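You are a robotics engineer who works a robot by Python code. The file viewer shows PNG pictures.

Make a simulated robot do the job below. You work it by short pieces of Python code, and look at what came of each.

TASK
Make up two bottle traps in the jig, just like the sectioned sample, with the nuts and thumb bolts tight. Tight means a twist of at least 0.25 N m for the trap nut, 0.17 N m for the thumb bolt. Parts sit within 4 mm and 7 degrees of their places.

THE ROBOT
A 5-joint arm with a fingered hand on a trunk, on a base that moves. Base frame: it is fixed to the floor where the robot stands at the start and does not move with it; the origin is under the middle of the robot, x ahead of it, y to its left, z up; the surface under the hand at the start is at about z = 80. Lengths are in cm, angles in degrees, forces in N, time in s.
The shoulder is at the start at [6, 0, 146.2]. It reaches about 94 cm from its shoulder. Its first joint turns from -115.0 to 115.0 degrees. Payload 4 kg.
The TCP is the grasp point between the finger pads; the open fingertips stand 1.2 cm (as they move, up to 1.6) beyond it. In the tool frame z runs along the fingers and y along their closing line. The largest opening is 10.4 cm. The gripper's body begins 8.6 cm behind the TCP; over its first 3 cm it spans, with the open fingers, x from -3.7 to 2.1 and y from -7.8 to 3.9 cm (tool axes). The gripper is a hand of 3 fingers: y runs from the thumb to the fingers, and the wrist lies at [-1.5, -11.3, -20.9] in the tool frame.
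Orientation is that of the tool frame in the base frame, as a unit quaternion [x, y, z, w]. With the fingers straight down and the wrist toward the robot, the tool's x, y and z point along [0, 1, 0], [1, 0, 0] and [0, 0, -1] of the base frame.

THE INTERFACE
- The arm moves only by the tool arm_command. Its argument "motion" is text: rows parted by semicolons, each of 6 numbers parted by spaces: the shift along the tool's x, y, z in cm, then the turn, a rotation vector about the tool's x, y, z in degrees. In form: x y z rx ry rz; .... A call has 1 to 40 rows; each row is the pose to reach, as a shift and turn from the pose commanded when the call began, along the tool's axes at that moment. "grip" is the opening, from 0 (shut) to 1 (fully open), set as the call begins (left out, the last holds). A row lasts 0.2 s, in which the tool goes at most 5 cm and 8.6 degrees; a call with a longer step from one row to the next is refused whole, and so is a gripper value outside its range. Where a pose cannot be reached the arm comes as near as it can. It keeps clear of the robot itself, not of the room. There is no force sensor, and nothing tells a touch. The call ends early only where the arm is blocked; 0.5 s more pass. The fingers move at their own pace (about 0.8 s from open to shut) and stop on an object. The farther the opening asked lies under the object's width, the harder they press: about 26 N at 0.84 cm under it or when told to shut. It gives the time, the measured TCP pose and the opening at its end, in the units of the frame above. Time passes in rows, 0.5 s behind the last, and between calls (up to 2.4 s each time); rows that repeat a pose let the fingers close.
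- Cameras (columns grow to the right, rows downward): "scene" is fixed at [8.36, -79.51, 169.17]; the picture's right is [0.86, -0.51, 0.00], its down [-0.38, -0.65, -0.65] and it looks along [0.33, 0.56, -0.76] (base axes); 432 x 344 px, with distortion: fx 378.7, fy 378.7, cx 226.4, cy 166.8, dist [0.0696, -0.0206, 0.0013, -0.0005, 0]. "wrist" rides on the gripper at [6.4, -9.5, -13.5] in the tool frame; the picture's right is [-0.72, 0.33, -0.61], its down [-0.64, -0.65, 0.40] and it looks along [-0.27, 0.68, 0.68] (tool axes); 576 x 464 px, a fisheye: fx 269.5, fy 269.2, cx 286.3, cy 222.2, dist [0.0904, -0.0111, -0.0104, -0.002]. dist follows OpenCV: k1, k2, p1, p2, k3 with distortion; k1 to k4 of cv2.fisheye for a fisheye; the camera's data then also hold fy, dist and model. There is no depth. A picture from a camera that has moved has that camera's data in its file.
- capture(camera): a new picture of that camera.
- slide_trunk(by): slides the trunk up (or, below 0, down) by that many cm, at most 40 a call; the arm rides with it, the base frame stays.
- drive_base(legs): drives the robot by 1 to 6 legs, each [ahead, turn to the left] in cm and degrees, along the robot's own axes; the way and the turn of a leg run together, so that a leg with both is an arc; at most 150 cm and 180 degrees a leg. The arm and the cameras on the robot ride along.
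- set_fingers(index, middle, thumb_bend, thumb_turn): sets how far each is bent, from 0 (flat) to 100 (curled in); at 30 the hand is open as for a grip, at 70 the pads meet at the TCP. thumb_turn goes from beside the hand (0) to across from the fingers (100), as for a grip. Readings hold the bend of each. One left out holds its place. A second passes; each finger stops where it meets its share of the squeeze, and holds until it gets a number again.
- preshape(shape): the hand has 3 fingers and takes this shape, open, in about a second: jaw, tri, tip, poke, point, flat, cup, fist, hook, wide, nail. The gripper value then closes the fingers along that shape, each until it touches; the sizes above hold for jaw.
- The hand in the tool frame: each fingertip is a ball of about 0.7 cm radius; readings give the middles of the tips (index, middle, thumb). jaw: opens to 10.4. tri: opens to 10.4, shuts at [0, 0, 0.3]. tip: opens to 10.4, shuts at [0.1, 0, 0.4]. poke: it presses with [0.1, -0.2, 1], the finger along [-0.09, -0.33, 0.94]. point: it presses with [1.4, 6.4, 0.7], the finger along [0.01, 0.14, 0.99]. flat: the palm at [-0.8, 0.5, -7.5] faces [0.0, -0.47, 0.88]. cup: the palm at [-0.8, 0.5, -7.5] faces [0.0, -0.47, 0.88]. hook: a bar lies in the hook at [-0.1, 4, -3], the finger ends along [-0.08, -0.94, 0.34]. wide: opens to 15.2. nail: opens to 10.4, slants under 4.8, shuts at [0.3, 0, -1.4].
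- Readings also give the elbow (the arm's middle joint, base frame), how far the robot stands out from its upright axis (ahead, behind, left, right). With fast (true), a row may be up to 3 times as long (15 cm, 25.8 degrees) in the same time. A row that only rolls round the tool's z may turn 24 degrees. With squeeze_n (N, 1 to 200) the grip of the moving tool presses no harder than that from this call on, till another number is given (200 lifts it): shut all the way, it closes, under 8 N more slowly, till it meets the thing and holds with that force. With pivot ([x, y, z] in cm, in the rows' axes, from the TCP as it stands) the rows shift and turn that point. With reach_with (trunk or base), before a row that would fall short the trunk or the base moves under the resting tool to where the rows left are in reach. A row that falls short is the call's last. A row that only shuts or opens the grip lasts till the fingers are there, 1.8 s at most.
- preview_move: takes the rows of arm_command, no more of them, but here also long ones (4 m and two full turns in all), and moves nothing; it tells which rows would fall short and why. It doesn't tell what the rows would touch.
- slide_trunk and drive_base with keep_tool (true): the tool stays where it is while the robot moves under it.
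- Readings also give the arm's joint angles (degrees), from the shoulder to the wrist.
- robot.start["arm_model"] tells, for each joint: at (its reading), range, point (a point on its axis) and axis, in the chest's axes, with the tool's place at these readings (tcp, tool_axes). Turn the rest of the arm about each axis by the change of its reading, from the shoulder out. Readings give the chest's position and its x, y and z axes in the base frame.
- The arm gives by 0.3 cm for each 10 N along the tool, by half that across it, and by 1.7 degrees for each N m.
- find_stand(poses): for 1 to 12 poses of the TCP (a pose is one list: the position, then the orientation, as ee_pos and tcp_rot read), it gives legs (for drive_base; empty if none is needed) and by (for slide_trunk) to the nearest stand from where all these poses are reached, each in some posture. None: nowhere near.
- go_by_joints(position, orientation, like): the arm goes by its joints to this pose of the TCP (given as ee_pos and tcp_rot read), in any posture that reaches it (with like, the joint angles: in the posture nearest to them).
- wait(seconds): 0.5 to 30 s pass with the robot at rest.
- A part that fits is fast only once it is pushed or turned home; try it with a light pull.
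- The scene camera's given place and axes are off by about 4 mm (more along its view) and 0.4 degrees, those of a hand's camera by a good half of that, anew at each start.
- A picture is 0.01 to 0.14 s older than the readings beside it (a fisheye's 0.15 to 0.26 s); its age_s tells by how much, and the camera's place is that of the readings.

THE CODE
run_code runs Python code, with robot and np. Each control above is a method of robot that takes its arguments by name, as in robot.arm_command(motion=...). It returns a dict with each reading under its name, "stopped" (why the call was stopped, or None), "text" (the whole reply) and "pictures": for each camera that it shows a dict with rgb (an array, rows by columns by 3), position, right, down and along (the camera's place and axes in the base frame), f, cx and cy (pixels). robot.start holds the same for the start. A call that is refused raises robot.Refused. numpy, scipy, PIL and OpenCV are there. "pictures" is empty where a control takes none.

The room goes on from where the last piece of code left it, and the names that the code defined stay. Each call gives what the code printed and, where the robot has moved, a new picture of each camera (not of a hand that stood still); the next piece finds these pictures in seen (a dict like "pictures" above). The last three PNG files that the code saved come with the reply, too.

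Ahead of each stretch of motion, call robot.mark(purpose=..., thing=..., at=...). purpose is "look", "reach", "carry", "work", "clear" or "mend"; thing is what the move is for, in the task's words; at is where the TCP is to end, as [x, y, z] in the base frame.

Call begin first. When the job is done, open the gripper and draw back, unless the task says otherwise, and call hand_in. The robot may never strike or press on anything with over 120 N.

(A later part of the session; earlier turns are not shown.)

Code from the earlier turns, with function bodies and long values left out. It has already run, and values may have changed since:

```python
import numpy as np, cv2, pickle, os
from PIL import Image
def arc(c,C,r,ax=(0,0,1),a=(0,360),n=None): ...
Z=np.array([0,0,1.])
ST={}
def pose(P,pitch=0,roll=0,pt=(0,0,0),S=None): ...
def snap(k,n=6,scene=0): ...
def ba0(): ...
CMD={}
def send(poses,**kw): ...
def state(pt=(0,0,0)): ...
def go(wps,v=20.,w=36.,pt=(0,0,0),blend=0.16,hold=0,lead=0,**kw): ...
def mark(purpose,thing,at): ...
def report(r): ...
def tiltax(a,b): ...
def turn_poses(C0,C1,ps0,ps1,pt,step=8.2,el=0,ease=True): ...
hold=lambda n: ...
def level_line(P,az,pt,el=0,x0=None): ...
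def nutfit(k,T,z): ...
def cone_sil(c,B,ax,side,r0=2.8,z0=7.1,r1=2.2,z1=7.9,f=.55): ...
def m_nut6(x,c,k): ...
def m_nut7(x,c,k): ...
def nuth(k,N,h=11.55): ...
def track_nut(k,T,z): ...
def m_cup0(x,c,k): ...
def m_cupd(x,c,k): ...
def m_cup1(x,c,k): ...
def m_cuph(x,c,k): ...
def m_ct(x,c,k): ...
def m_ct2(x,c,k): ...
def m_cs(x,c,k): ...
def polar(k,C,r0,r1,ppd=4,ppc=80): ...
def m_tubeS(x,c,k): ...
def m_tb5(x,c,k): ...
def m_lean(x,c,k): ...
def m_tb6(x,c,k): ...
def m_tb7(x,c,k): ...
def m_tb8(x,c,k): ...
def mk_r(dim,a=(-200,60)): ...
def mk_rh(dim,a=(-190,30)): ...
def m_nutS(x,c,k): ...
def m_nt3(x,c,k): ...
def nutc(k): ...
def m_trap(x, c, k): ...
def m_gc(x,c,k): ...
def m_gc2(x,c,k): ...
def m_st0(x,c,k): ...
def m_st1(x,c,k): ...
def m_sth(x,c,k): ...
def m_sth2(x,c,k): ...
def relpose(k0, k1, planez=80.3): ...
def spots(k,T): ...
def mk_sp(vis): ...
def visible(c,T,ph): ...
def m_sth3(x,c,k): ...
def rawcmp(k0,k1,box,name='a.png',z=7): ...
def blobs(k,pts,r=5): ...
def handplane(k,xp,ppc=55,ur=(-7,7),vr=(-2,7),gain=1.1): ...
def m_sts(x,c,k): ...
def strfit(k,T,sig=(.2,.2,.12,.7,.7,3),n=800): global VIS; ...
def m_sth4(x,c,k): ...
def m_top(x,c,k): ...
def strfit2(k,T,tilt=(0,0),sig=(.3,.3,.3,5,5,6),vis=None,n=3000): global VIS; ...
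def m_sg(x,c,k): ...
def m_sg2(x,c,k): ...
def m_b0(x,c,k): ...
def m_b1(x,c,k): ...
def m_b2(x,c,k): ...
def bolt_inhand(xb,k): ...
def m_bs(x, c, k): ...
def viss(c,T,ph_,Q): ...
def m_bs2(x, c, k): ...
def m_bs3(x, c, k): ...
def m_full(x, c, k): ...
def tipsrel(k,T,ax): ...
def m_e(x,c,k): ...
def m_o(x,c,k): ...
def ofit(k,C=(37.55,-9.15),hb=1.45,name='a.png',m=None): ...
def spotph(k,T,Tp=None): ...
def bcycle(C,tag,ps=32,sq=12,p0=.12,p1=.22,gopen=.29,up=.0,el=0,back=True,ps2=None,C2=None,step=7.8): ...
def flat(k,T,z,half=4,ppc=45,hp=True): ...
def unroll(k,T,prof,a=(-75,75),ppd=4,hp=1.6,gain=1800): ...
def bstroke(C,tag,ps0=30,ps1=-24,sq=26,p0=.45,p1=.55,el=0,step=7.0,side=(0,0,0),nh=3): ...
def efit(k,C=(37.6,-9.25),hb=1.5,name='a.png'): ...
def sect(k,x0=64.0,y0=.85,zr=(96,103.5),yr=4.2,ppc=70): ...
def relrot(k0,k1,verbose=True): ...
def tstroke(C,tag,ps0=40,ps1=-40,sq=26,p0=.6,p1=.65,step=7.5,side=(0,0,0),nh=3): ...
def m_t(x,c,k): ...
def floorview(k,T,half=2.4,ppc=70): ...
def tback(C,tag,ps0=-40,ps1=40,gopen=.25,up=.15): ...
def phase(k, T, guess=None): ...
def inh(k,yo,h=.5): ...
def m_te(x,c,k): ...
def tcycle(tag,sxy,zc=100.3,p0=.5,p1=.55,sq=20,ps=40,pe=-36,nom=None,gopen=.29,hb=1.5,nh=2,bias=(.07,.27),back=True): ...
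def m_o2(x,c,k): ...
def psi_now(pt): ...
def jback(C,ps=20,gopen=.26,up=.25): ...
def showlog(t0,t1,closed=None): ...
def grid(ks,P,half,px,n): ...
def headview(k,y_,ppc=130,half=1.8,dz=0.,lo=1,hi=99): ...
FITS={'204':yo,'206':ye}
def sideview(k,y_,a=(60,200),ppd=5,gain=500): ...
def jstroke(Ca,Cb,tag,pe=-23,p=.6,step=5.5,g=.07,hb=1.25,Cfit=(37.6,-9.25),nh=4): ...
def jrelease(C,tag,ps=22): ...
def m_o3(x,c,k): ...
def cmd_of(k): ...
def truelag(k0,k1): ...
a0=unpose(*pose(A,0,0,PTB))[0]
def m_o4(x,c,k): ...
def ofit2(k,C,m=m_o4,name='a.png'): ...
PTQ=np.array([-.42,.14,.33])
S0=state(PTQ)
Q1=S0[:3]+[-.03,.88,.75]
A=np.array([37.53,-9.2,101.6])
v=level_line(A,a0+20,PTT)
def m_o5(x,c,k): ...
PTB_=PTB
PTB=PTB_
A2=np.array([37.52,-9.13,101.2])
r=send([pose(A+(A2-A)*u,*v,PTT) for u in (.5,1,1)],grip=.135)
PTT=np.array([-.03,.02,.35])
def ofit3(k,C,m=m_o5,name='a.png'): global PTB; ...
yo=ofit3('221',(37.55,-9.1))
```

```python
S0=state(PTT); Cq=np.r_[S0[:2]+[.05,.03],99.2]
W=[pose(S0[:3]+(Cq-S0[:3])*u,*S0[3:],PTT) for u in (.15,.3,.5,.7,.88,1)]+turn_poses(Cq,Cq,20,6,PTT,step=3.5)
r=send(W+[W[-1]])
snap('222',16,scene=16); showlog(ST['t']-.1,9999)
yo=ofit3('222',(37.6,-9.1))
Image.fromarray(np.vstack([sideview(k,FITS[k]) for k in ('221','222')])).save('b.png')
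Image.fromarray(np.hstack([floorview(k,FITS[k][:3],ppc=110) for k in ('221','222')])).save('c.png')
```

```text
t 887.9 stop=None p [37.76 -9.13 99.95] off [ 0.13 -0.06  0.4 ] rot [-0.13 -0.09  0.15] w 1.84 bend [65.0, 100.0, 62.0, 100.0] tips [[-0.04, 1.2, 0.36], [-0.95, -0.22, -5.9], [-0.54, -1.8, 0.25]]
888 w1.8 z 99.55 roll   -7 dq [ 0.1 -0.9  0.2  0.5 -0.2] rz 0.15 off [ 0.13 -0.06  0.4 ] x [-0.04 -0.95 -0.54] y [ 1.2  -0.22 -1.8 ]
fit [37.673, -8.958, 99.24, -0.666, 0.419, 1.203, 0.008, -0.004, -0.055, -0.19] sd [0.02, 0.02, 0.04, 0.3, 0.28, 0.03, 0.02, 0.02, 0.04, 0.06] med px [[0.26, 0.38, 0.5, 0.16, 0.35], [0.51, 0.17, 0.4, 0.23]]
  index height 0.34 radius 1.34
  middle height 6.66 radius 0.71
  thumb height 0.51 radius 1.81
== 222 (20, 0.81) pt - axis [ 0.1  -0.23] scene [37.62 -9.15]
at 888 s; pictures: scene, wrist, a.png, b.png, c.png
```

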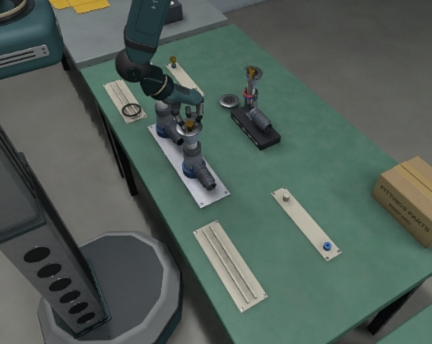

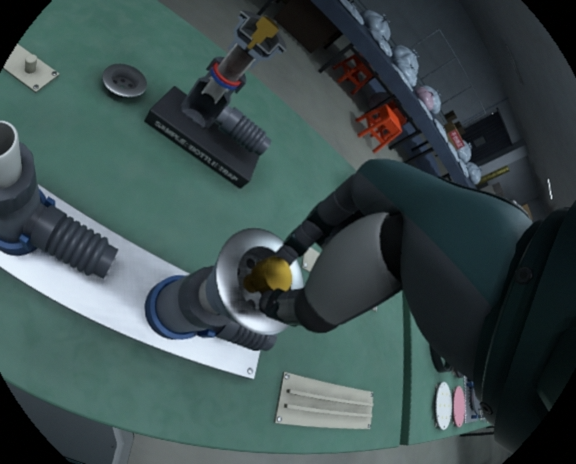

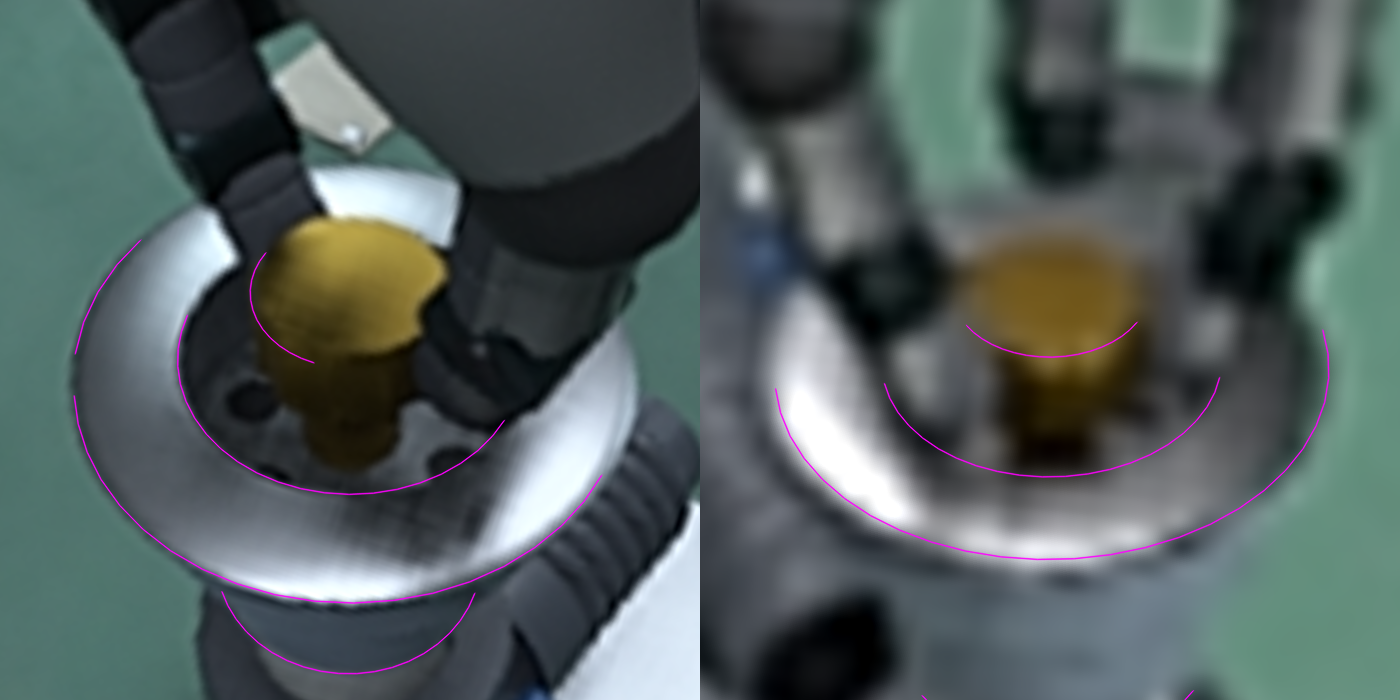

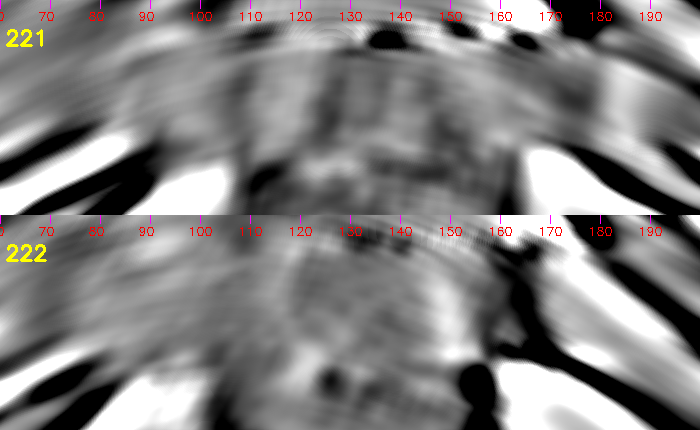

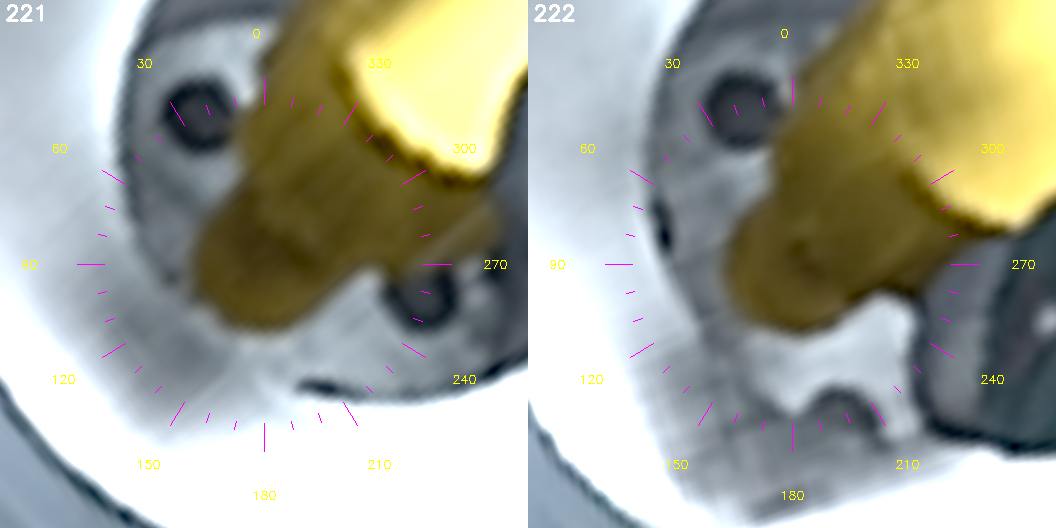

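```python
S0=state(PTT); A=np.array([37.55,-9.08,101.45]); v=level_line(A,a0+10,PTT)
r=go([(np.r_[S0[:2],101.3],*S0[3:]),(A,*v)],v=4,pt=PTT,grip=.21,blend=.1)
r=send(hold(3),grip=.085); showlog(ST['t']-.1,9999)
```

```text
t 889.6 stop=None p [ 37.74  -8.9  101.66] off [ 0.2   0.1  -0.13] rot [ 0.23  0.05 -0.19] w 2.50 bend [61.0, 96.0, 60.0, 100.0] tips [[0.04, 1.78, 0.39], [-0.95, -0.37, -5.11], [-0.12, -1.86, 0.23]]
t 891.3 stop=None p [ 37.74  -8.9  101.64] off [ 0.2   0.1  -0.15] rot [ 0.4   0.19 -0.36] w 0.96 bend [67.0, 93.0, 67.0, 100.0] tips [[0.1, 1.14, 0.46], [-0.89, -0.23, -4.71], [-0.02, -1.16, 0.29]]
891 w1.0 z 101.79 roll  -12 dq [ 0.  -0.  -0.3  0.6  0.4] rz -0.36 off [ 0.2   0.1  -0.15] x [ 0.1  -0.89 -0.02] y [ 1.14 -0.23 -1.16]
at 891 s; pictures: scene, wrist
```

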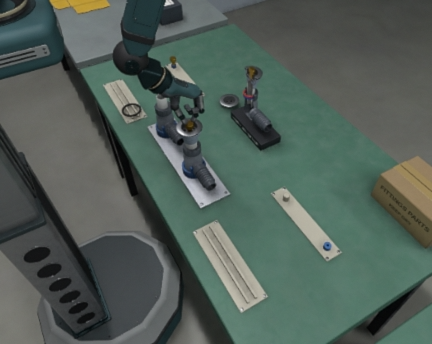

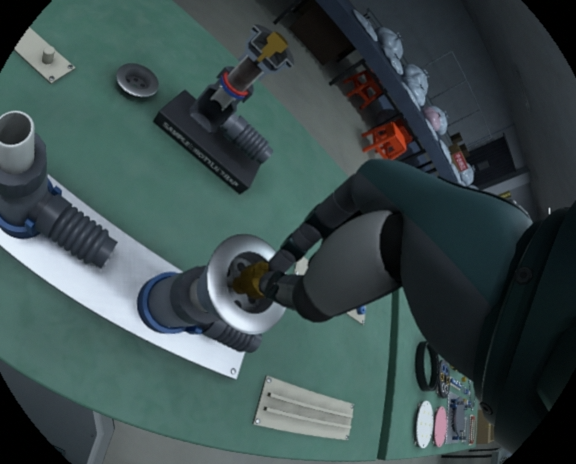

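```python
snap('223',16,scene=16)
yo=ofit3('223',(37.6,-9.1))
Image.fromarray(np.vstack([sideview(k,FITS[k]) for k in ('221','223')])).save('b.png')
Image.fromarray(np.hstack([floorview(k,FITS[k][:3],ppc=110) for k in ('221','223')])).save('c.png')
```

```text
fit [37.592, -9.058, 99.239, -0.857, 0.594, 1.18, 0.0, -0.005, -0.044, -0.17] sd [0.02, 0.02, 0.04, 0.28, 0.29, 0.03, 0.02, 0.02, 0.04, 0.06] med px [[0.24, 0.34, 0.49, 0.2, 0.26], [0.68, 0.15, 0.32, 0.27]]
  index height 1.91 radius 1.31
  middle height 7.18 radius 0.21
  thumb height 2.14 radius 1.01
== 223 (18, 0.73) pt - axis [0.16 0.08] scene [37.55 -9.23]
at 891 s; pictures: a.png, b.png, c.png
```

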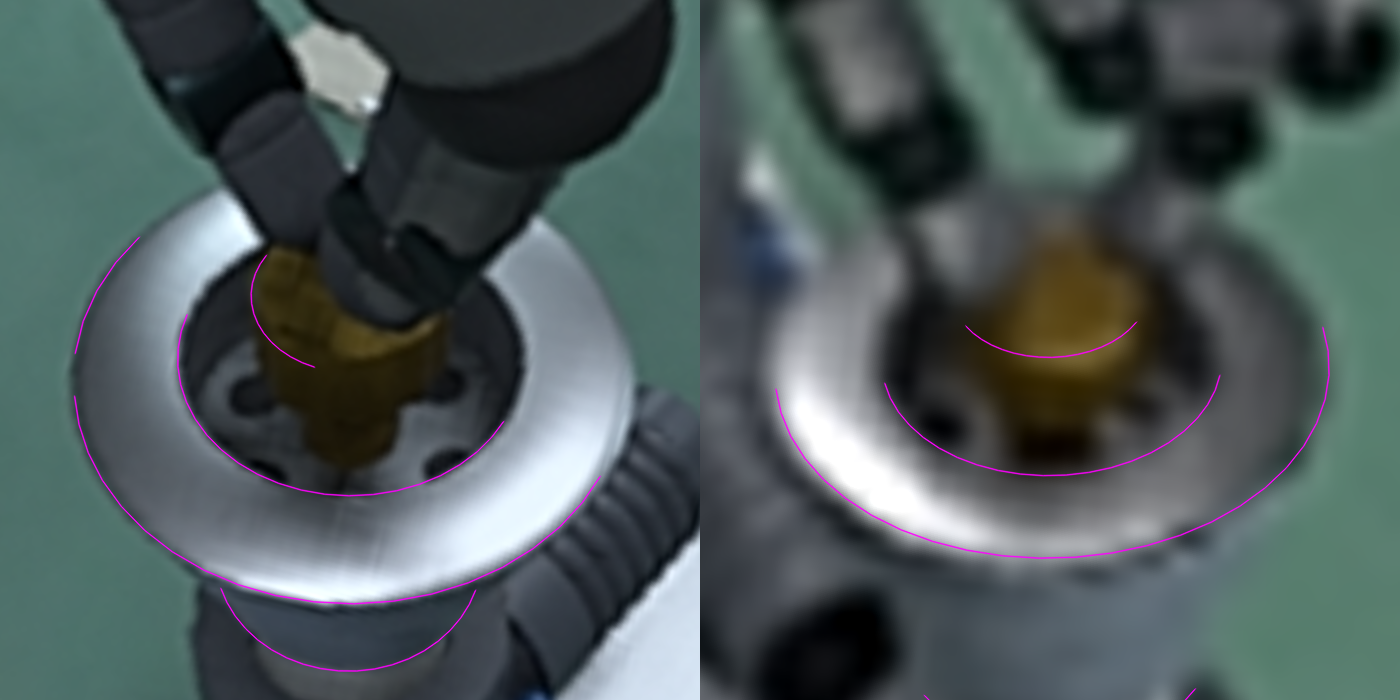

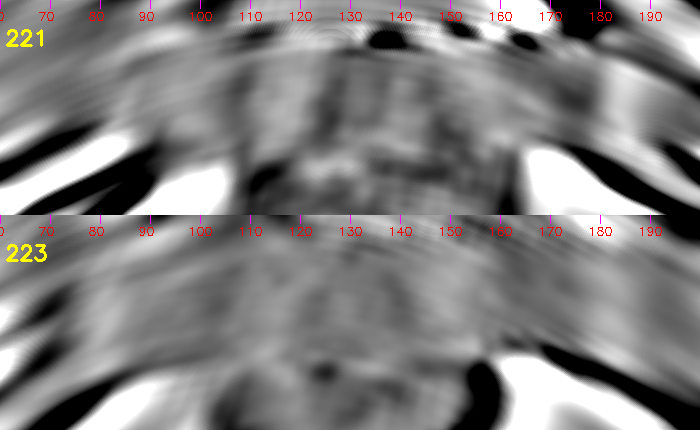

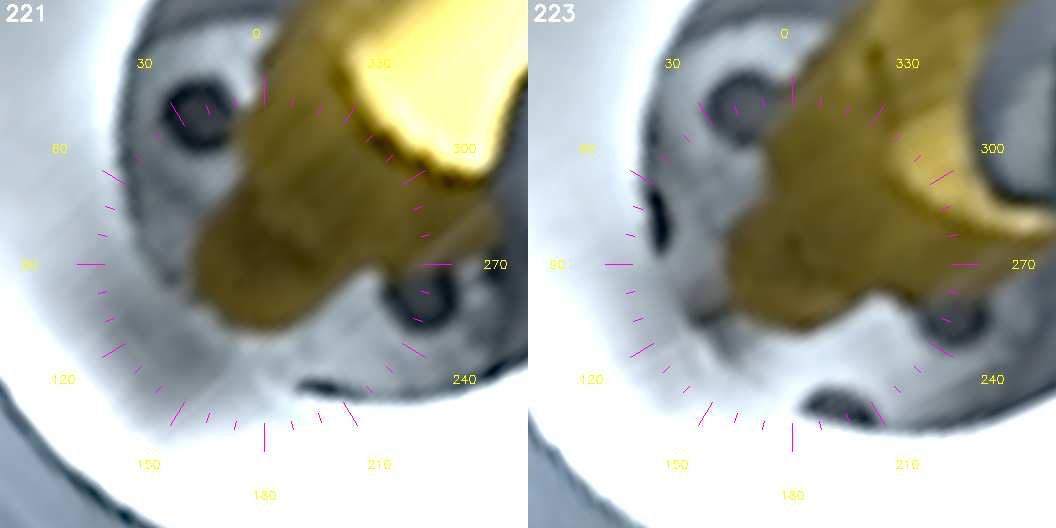

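```python
S0=state(PTT); Cq=np.r_[S0[:2]+[-.16,-.07],99.05]; v=level_line(Cq,a0+10,PTT,-3)
r=go([(np.r_[Cq[:2],101.2],*v),(Cq,*v,1.8)],v=2,pt=PTT,blend=.1,hold=1)
snap('224',16,scene=16); showlog(ST['t']-.1,9999)
yo=ofit3('224',(37.6,-9.1))
```

```text
t 893.8 stop=None p [ 37.43  -9.05 101.15] off [0.07 0.02 1.76] rot [-0.34 -0.93 -0.01] w 1.22 bend [65.0, 99.0, 67.0, 100.0] tips [[-0.05, 1.24, 0.35], [-0.89, -0.28, -5.55], [-0.21, -0.74, 0.08]]
894 w1.2 z 99.39 roll  -12 dq [ 0.  -2.8  2.2 -0.1  0.1] rz -0.01 off [0.07 0.02 1.76] x [-0.05 -0.89 -0.21] y [ 1.24 -0.28 -0.74]
fit [37.536, -8.899, 99.166, -0.487, 0.436, 1.193, 0.005, 0.005, 0.094, -0.309] sd [0.02, 0.02, 0.04, 0.24, 0.25, 0.03, 0.02, 0.02, 0.04, 0.06] med px [[0.13, 0.03, 0.32, 0.13, 0.13], [0.51, 0.2, 0.29, 0.12]]
  index height 1.72 radius 1.22
  middle height 7.58 radius 0.76
  thumb height 1.89 radius 0.89
== 224 (19, 0.92) pt - axis [-0.07 -0.23] scene [37.63 -9.21]
at 894 s; pictures: scene, wrist, a.png
```

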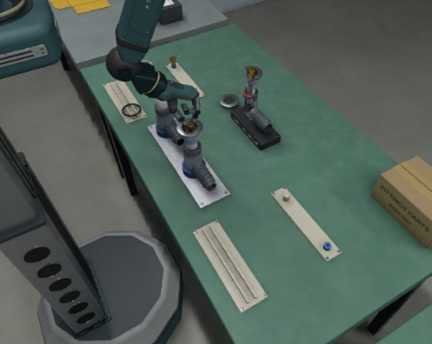

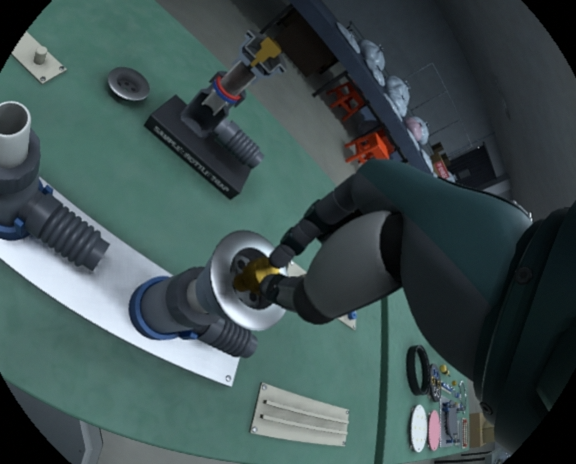

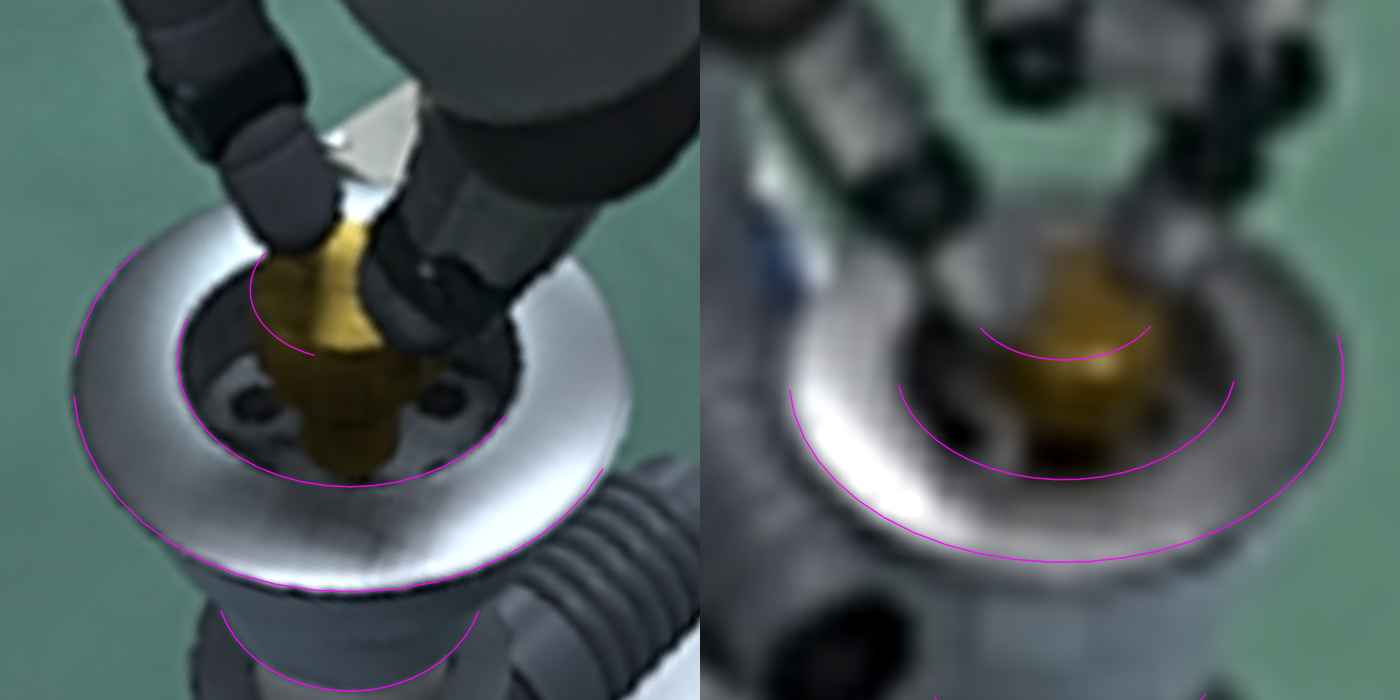

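```python
PTW=np.array([-.05,.15,.9])
PTW=CMD['R'].T@(np.r_[(CMD['p']+CMD['R']@[-.05,.18,.25])[:2],99.05]-CMD['p'])
Cw=state(PTW)[:3]; print(PTW,Cw)
r=send(turn_poses(Cw,Cw,psi_now(PTW),-8,PTW,step=3.5,el=-3)+[]); showlog(ST['t']-.1,9999)
```

```text
[-0.04  0.17  0.36] [37.54 -9.18 99.05]
t 895.9 stop=None p [ 37.5   -9.1  101.24] off [ 0.13 -0.01  1.84] rot [-0.23 -0.51  0.32] w 1.33 bend [65.0, 100.0, 66.0, 100.0] tips [[0.07, 1.38, 0.36], [-0.77, -0.21, -5.9], [-0.27, -0.84, 0.12]]
896 w1.3 z 99.40 roll    9 dq [ 0.  -3.3  2.3  0.5 -0.4] rz 0.32 off [ 0.13 -0.01  1.84] x [ 0.07 -0.77 -0.27] y [ 1.38 -0.21 -0.84]
at 896 s; pictures: scene, wrist
```

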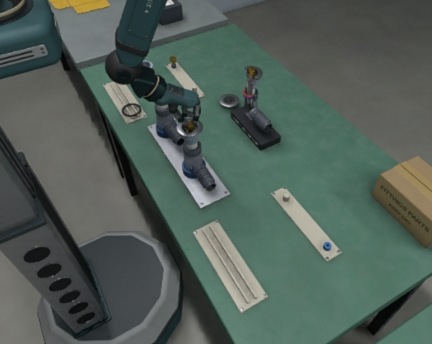

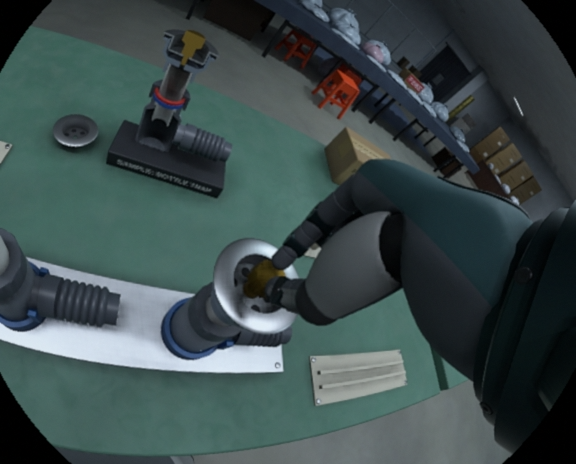

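```python
snap('225',16,scene=16)
yo=ofit3('225',(37.6,-9.1))
Image.fromarray(np.vstack([sideview(k,FITS[k]) for k in ('224','225')])).save('b.png')
Image.fromarray(np.hstack([floorview(k,FITS[k][:3],ppc=110) for k in ('224','225')])).save('c.png')
```

```text
fit [37.635, -9.233, 99.255, -1.051, -0.074, 1.192, -0.004, -0.021, -0.011, -0.142] sd [0.02, 0.02, 0.04, 0.3, 0.26, 0.04, 0.02, 0.03, 0.04, 0.06] med px [[0.83, 0.32, 0.42, 0.22, 0.21], [0.38, 0.13, 0.29, 0.22]]
  index height 1.70 radius 1.26
  middle height 7.78 radius 1.38
  thumb height 1.80 radius 1.00
== 225 (19, 0.79) pt - axis [-0.1   0.12] scene [37.62 -9.38]
at 896 s; pictures: a.png, b.png, c.png
```

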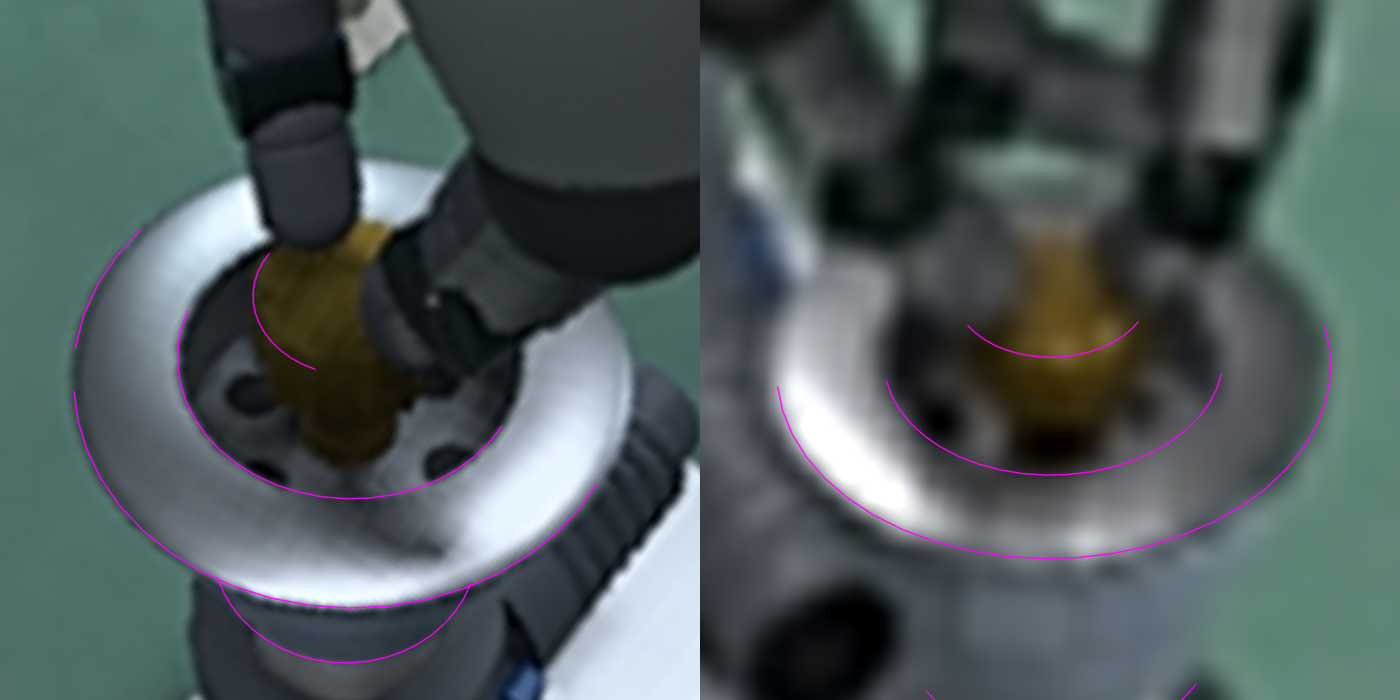

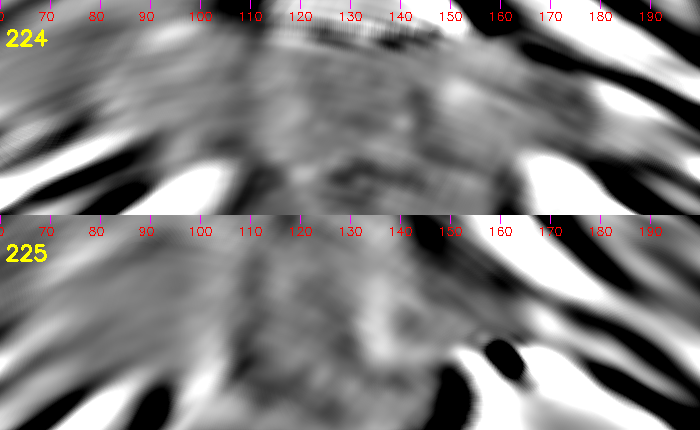

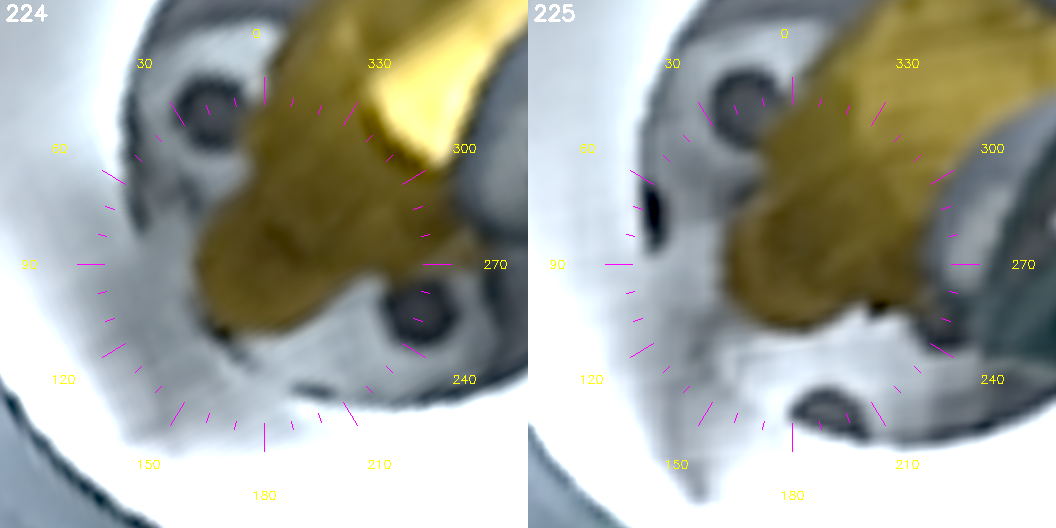

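```python
import inspect
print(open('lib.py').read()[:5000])
import types
fs=[(n,v) for n,v in globals().items() if isinstance(v,types.FunctionType)]
ok=[]
for n,v in fs:
    try:
        s=inspect.getsource(v); ok.append(n)
    except Exception as e: pass
print(ok)
print([n for n,v in fs if n not in ok])
```

```text
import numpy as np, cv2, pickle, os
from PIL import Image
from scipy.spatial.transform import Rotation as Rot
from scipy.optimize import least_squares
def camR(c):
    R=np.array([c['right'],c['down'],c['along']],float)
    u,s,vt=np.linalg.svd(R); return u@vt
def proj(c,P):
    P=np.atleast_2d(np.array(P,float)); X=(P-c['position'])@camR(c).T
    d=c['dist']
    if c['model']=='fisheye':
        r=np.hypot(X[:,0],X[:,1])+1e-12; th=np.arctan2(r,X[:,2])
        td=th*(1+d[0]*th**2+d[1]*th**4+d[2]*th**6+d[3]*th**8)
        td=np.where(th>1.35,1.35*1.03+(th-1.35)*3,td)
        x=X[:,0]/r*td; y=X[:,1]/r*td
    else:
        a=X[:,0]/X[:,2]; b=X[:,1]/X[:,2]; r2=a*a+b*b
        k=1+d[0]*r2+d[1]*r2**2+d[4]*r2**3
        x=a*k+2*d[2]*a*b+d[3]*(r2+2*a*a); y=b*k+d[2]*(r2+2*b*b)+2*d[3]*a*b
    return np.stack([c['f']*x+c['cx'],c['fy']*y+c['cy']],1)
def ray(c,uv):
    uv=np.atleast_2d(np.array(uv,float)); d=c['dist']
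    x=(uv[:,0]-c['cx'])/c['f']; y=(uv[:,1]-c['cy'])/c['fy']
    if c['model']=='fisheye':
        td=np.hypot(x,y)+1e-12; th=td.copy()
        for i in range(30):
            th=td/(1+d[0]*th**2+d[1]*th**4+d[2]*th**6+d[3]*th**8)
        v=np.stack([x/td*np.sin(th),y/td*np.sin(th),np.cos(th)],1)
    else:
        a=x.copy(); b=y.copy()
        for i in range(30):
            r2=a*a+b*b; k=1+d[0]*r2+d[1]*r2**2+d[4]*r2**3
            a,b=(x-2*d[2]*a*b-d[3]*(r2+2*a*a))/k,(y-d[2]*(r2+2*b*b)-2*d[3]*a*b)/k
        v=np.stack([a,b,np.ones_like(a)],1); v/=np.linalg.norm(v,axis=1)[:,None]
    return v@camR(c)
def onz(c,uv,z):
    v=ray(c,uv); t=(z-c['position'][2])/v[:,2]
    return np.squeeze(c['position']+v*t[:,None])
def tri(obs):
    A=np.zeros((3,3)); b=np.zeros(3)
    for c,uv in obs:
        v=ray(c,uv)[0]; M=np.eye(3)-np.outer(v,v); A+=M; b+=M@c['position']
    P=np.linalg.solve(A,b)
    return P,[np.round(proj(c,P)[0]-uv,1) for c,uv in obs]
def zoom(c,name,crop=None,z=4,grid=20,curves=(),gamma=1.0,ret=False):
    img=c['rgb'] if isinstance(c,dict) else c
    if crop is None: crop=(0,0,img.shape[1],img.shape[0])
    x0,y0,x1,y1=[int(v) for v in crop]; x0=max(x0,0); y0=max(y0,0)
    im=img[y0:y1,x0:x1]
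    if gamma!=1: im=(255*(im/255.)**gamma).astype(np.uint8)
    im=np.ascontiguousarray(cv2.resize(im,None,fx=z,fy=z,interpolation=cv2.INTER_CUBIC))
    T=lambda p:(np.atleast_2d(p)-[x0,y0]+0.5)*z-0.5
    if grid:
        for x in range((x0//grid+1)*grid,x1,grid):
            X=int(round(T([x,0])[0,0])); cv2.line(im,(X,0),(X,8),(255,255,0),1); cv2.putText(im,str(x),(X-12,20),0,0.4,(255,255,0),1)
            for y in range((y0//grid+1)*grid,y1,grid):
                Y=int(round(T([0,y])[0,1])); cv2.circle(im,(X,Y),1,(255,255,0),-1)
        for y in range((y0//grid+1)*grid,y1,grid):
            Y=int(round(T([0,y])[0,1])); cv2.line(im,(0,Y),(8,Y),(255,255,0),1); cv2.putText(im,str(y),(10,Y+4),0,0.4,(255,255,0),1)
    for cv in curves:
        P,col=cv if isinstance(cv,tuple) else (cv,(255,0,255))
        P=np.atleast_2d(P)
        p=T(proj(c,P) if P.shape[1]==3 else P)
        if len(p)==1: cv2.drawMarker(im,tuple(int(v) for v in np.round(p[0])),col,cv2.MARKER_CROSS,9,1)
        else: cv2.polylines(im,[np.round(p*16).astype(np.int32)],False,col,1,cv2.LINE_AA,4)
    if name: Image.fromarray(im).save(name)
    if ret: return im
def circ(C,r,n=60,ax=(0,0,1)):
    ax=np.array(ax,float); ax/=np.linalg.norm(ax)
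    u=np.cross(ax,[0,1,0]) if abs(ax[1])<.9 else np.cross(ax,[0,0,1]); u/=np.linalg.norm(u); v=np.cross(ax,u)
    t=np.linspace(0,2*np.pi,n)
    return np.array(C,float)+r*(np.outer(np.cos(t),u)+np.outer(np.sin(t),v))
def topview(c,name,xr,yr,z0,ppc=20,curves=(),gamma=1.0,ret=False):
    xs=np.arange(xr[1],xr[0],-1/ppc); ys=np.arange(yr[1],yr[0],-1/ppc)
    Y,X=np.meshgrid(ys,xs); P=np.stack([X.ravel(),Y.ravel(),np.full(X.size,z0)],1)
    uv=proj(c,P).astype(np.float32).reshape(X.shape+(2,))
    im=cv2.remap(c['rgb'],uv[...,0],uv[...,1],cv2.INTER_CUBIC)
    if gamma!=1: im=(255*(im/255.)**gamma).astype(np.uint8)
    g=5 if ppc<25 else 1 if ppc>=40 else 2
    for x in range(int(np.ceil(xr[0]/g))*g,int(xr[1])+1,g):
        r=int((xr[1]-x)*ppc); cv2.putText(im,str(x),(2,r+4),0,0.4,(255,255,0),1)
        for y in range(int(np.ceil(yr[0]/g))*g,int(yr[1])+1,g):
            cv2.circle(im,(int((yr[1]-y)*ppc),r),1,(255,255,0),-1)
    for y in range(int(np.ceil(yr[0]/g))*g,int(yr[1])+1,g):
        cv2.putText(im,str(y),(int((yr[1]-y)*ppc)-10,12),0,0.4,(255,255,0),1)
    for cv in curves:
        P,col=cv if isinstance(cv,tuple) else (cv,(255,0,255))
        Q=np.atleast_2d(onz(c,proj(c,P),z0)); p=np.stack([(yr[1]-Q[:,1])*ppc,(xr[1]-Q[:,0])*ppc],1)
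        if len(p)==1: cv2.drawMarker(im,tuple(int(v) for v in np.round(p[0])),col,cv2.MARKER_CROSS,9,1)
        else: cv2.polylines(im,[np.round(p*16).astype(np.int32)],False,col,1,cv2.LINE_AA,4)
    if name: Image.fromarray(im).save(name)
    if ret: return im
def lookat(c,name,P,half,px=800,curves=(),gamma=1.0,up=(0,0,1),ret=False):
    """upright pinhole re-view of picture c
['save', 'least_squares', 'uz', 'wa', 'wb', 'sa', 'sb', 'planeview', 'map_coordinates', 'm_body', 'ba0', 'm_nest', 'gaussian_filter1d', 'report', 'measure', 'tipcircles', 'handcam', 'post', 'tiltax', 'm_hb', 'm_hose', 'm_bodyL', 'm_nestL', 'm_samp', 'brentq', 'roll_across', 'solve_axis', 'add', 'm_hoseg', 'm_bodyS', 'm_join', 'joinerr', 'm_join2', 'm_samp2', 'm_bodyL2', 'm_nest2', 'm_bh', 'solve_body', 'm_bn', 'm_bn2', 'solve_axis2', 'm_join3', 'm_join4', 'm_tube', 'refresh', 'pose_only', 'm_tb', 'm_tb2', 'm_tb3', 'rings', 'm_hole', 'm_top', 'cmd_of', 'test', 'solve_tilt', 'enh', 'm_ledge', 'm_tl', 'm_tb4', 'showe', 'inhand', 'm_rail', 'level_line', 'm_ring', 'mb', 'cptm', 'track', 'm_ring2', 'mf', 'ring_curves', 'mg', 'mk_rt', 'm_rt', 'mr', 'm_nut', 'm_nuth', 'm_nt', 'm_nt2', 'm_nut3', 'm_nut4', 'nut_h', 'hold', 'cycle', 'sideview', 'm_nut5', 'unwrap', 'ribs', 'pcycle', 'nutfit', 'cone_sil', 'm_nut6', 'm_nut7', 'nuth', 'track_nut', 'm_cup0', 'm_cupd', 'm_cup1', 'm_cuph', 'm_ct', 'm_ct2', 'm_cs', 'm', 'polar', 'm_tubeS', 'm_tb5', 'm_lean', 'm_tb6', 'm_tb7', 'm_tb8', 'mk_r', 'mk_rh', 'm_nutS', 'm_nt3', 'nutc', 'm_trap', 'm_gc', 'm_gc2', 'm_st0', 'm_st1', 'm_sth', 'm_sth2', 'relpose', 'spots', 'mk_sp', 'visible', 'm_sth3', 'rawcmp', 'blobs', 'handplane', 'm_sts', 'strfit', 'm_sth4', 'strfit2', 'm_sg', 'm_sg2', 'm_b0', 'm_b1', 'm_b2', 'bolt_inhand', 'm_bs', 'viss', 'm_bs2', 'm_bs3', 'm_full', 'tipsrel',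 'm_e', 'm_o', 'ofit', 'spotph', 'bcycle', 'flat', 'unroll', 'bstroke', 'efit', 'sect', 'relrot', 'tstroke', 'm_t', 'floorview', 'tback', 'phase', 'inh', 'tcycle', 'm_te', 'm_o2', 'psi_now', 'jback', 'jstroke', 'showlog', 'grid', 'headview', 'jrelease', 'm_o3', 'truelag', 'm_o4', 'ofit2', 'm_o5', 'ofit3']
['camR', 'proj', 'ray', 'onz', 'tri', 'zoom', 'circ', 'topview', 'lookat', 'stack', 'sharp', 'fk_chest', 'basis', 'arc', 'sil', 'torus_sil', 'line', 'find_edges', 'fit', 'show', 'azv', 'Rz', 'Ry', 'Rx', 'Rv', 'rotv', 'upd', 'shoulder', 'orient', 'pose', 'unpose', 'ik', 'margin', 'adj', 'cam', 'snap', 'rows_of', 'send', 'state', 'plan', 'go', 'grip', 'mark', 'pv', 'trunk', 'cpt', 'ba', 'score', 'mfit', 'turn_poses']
at 896 s; pictures: none, as the robot has not moved
```

```python
showlog(870,900)
mark('work','thumb bolt',Cw)
r=send(turn_poses(Cw,Cw,-8,-28,PTW,step=3.5,el=-3))
snap('226',10,scene=12)
y226=ofit3('226',[37.58,-9.15])
```

```text
871 w2.9 z 101.64 roll  -19 dq [ 0.1 -0.2 -0.3  0.8 -0.1] rz 0.01 off [ 0.19 -0.08 -0.21] x [ 0.56 -1.06  0.  ] y [ 2.15  2.17 -2.37]
873 w1.8 z 100.84 roll  -19 dq [ 0.1 -0.5 -0.1  0.7 -0.1] rz 0.02 off [ 0.    0.04 -0.  ] x [ 0.56 -1.09  0.05] y [ 1.54  1.61 -1.78]
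875 w1.5 z 100.04 roll  -19 dq [ 0.2 -2.   1.1  0.8 -0.1] rz -0.08 off [0.12 0.07 1.01] x [ 0.65 -1.2  -0.03] y [ 1.11  1.46 -1.13]
876 w1.4 z 101.61 roll  -14 dq [ 0.1  0.1 -0.5  0.6  0.1] rz -0.09 off [ 0.11  0.   -0.19] x [ 0.5  -1.2  -0.01] y [ 1.07  1.46 -1.16]
879 w1.5 z 99.95 roll  -14 dq [ 0.3 -2.1  1.1  0.8 -0.1] rz -0.21 off [ 0.1  -0.1   1.21] x [ 0.55 -1.2  -0.09] y [ 1.14  1.46 -1.13]
881 w1.4 z 102.30 roll  -14 dq [ 0.1 -0.3 -0.1  0.7  0.2] rz -0.16 off [ 0.22 -0.1  -0.  ] x [ 0.54 -1.1   0.  ] y [ 1.    1.51 -1.07]
884 w1.0 z 101.92 roll  -23 dq [ 0.1  0.  -0.2  0.3 -0.1] rz -0.03 off [ 0.01  0.08 -0.18] x [ 0.13 -0.89  0.07] y [ 0.66 -0.35 -1.02]
885 w1.2 z 101.52 roll  -23 dq [ 0.2 -0.2 -0.1  0.4 -0.1] rz -0.14 off [-0.02 -0.01  0.1 ] x [ 0.01 -0.88 -0.11] y [ 1.45 -0.42 -1.4 ]
888 w1.8 z 99.55 roll   -7 dq [ 0.1 -0.9  0.2  0.5 -0.2] rz 0.15 off [ 0.13 -0.06  0.4 ] x [-0.04 -0.95 -0.54] y [ 1.2  -0.22 -1.8 ]
890 w2.5 z 101.79 roll  -12 dq [ 0.  -0.1 -0.3  0.6  0.4] rz -0.19 off [ 0.2   0.1  -0.13] x [ 0.04 -0.95 -0.12] y [ 1.78 -0.37 -1.86]
891 w1.0 z 101.79 roll  -12 dq [ 0.  -0.  -0.3  0.6  0.4] rz -0.36 off [ 0.2   0.1  -0.15] x [ 0.1  -0.89 -0.02] y [ 1.14 -0.23 -1.16]
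894 w1.2 z 99.39 roll  -12 dq [ 0.  -2.8  2.2 -0.1  0.1] rz -0.01 off [0.07 0.02 1.76] x [-0.05 -0.89 -0.21] y [ 1.24 -0.28 -0.74]
896 w1.3 z 99.40 roll    9 dq [ 0.  -3.3  2.3  0.5 -0.4] rz 0.32 off [ 0.13 -0.01  1.84] x [ 0.07 -0.77 -0.27] y [ 1.38 -0.21 -0.84]
t 898.2 stop=None p [ 37.15  -9.05 101.31] off [-0.19  0.06  1.92] rot [-0.51 -0.62  0.23] w 1.27 bend [63.0, 100.0, 65.0, 100.0] tips [[0.13, 1.44, 0.39], [-0.77, -0.21, -5.9], [-0.34, -0.71, 0.02]]
fit [37.715, -9.113, 99.242, -1.406, 0.075, 1.194, -0.006, -0.014, 0.01, -0.166] sd [0.02, 0.02, 0.04, 0.31, 0.39, 0.03, 0.02, 0.02, 0.04, 0.06] med px [[0.45, 0.21, 0.49, 0.13, 0.37], [0.59, 0.15, 0.24, 0.13]]
  index height 1.83 radius 1.06
  middle height 7.29 radius 3.29
  thumb height 1.91 radius 1.27
== 226 (4, 0.79) pt - axis [-0.46  0.1 ] scene [37.73 -9.28]
at 898 s; pictures: scene, wrist, a.png
```

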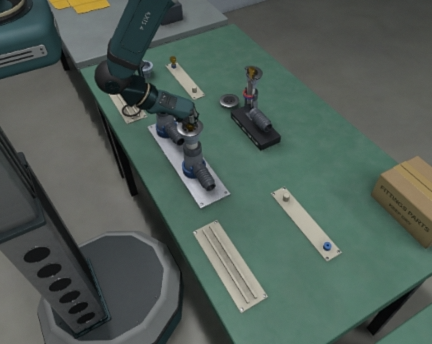

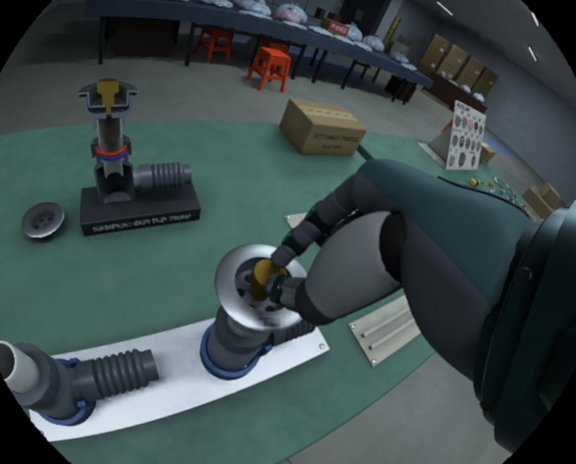

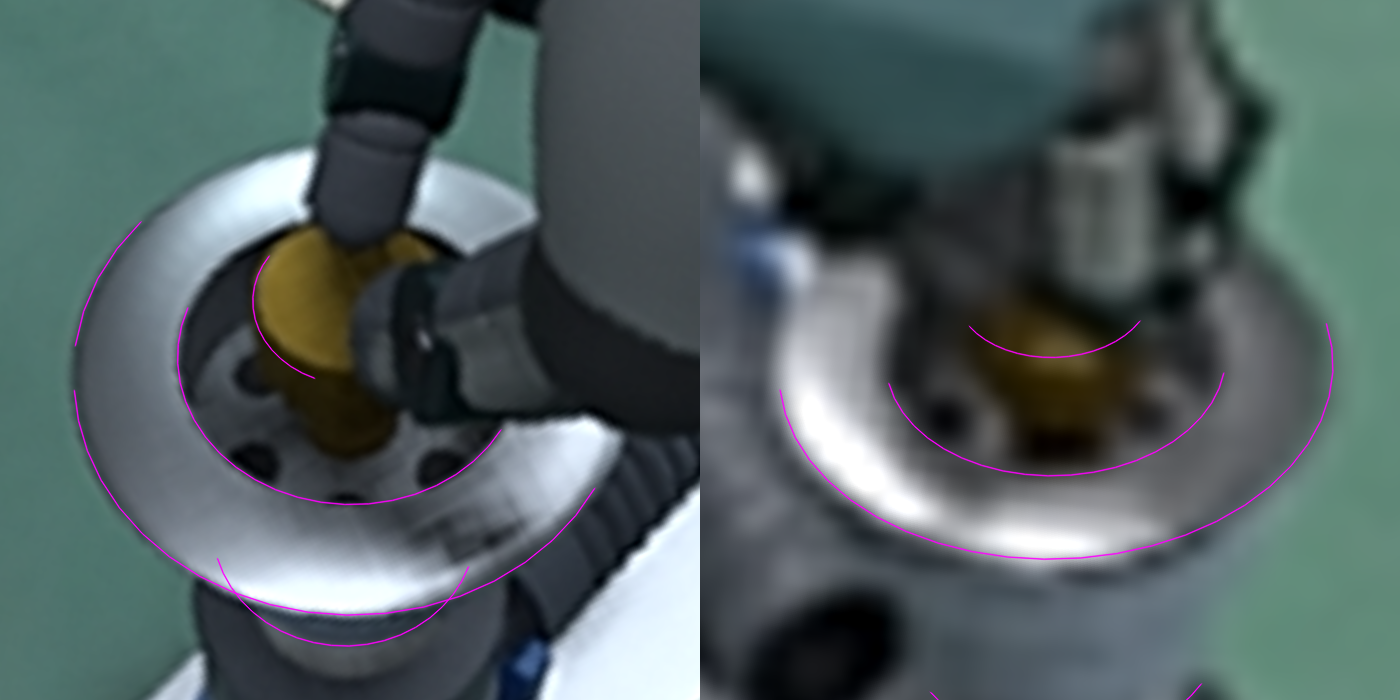

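```python
print([k for k in FITS][-10:])
ks=[k for k in ['222','223','224','225','226'] if k in FITS]
Image.fromarray(np.vstack([sideview(k,FITS[k],a=(40,200)) for k in ks])).save('a.png')
Image.fromarray(np.hstack([floorview(k,FITS[k]) for k in ks])).save('b.png')
for k in ks: print(k,phase(k,FITS[k]),FITS[k].round(2))
```

```text
['217', '218', '219', '220', '221', '222', '223', '224', '225', '226']
222 (20, 0.81) [37.67 -8.96 99.24 -0.67  0.42  1.2   0.01 -0.   -0.06 -0.19]
223 (18, 0.73) [37.59 -9.06 99.24 -0.86  0.59  1.18  0.   -0.   -0.04 -0.17]
224 (19, 0.92) [37.54 -8.9  99.17 -0.49  0.44  1.19  0.    0.    0.09 -0.31]
225 (19, 0.79) [37.64 -9.23 99.26 -1.05 -0.07  1.19 -0.   -0.02 -0.01 -0.14]
226 (4, 0.79) [37.72 -9.11 99.24 -1.41  0.08  1.19 -0.01 -0.01  0.01 -0.17]
at 898 s; pictures: a.png, b.png
```

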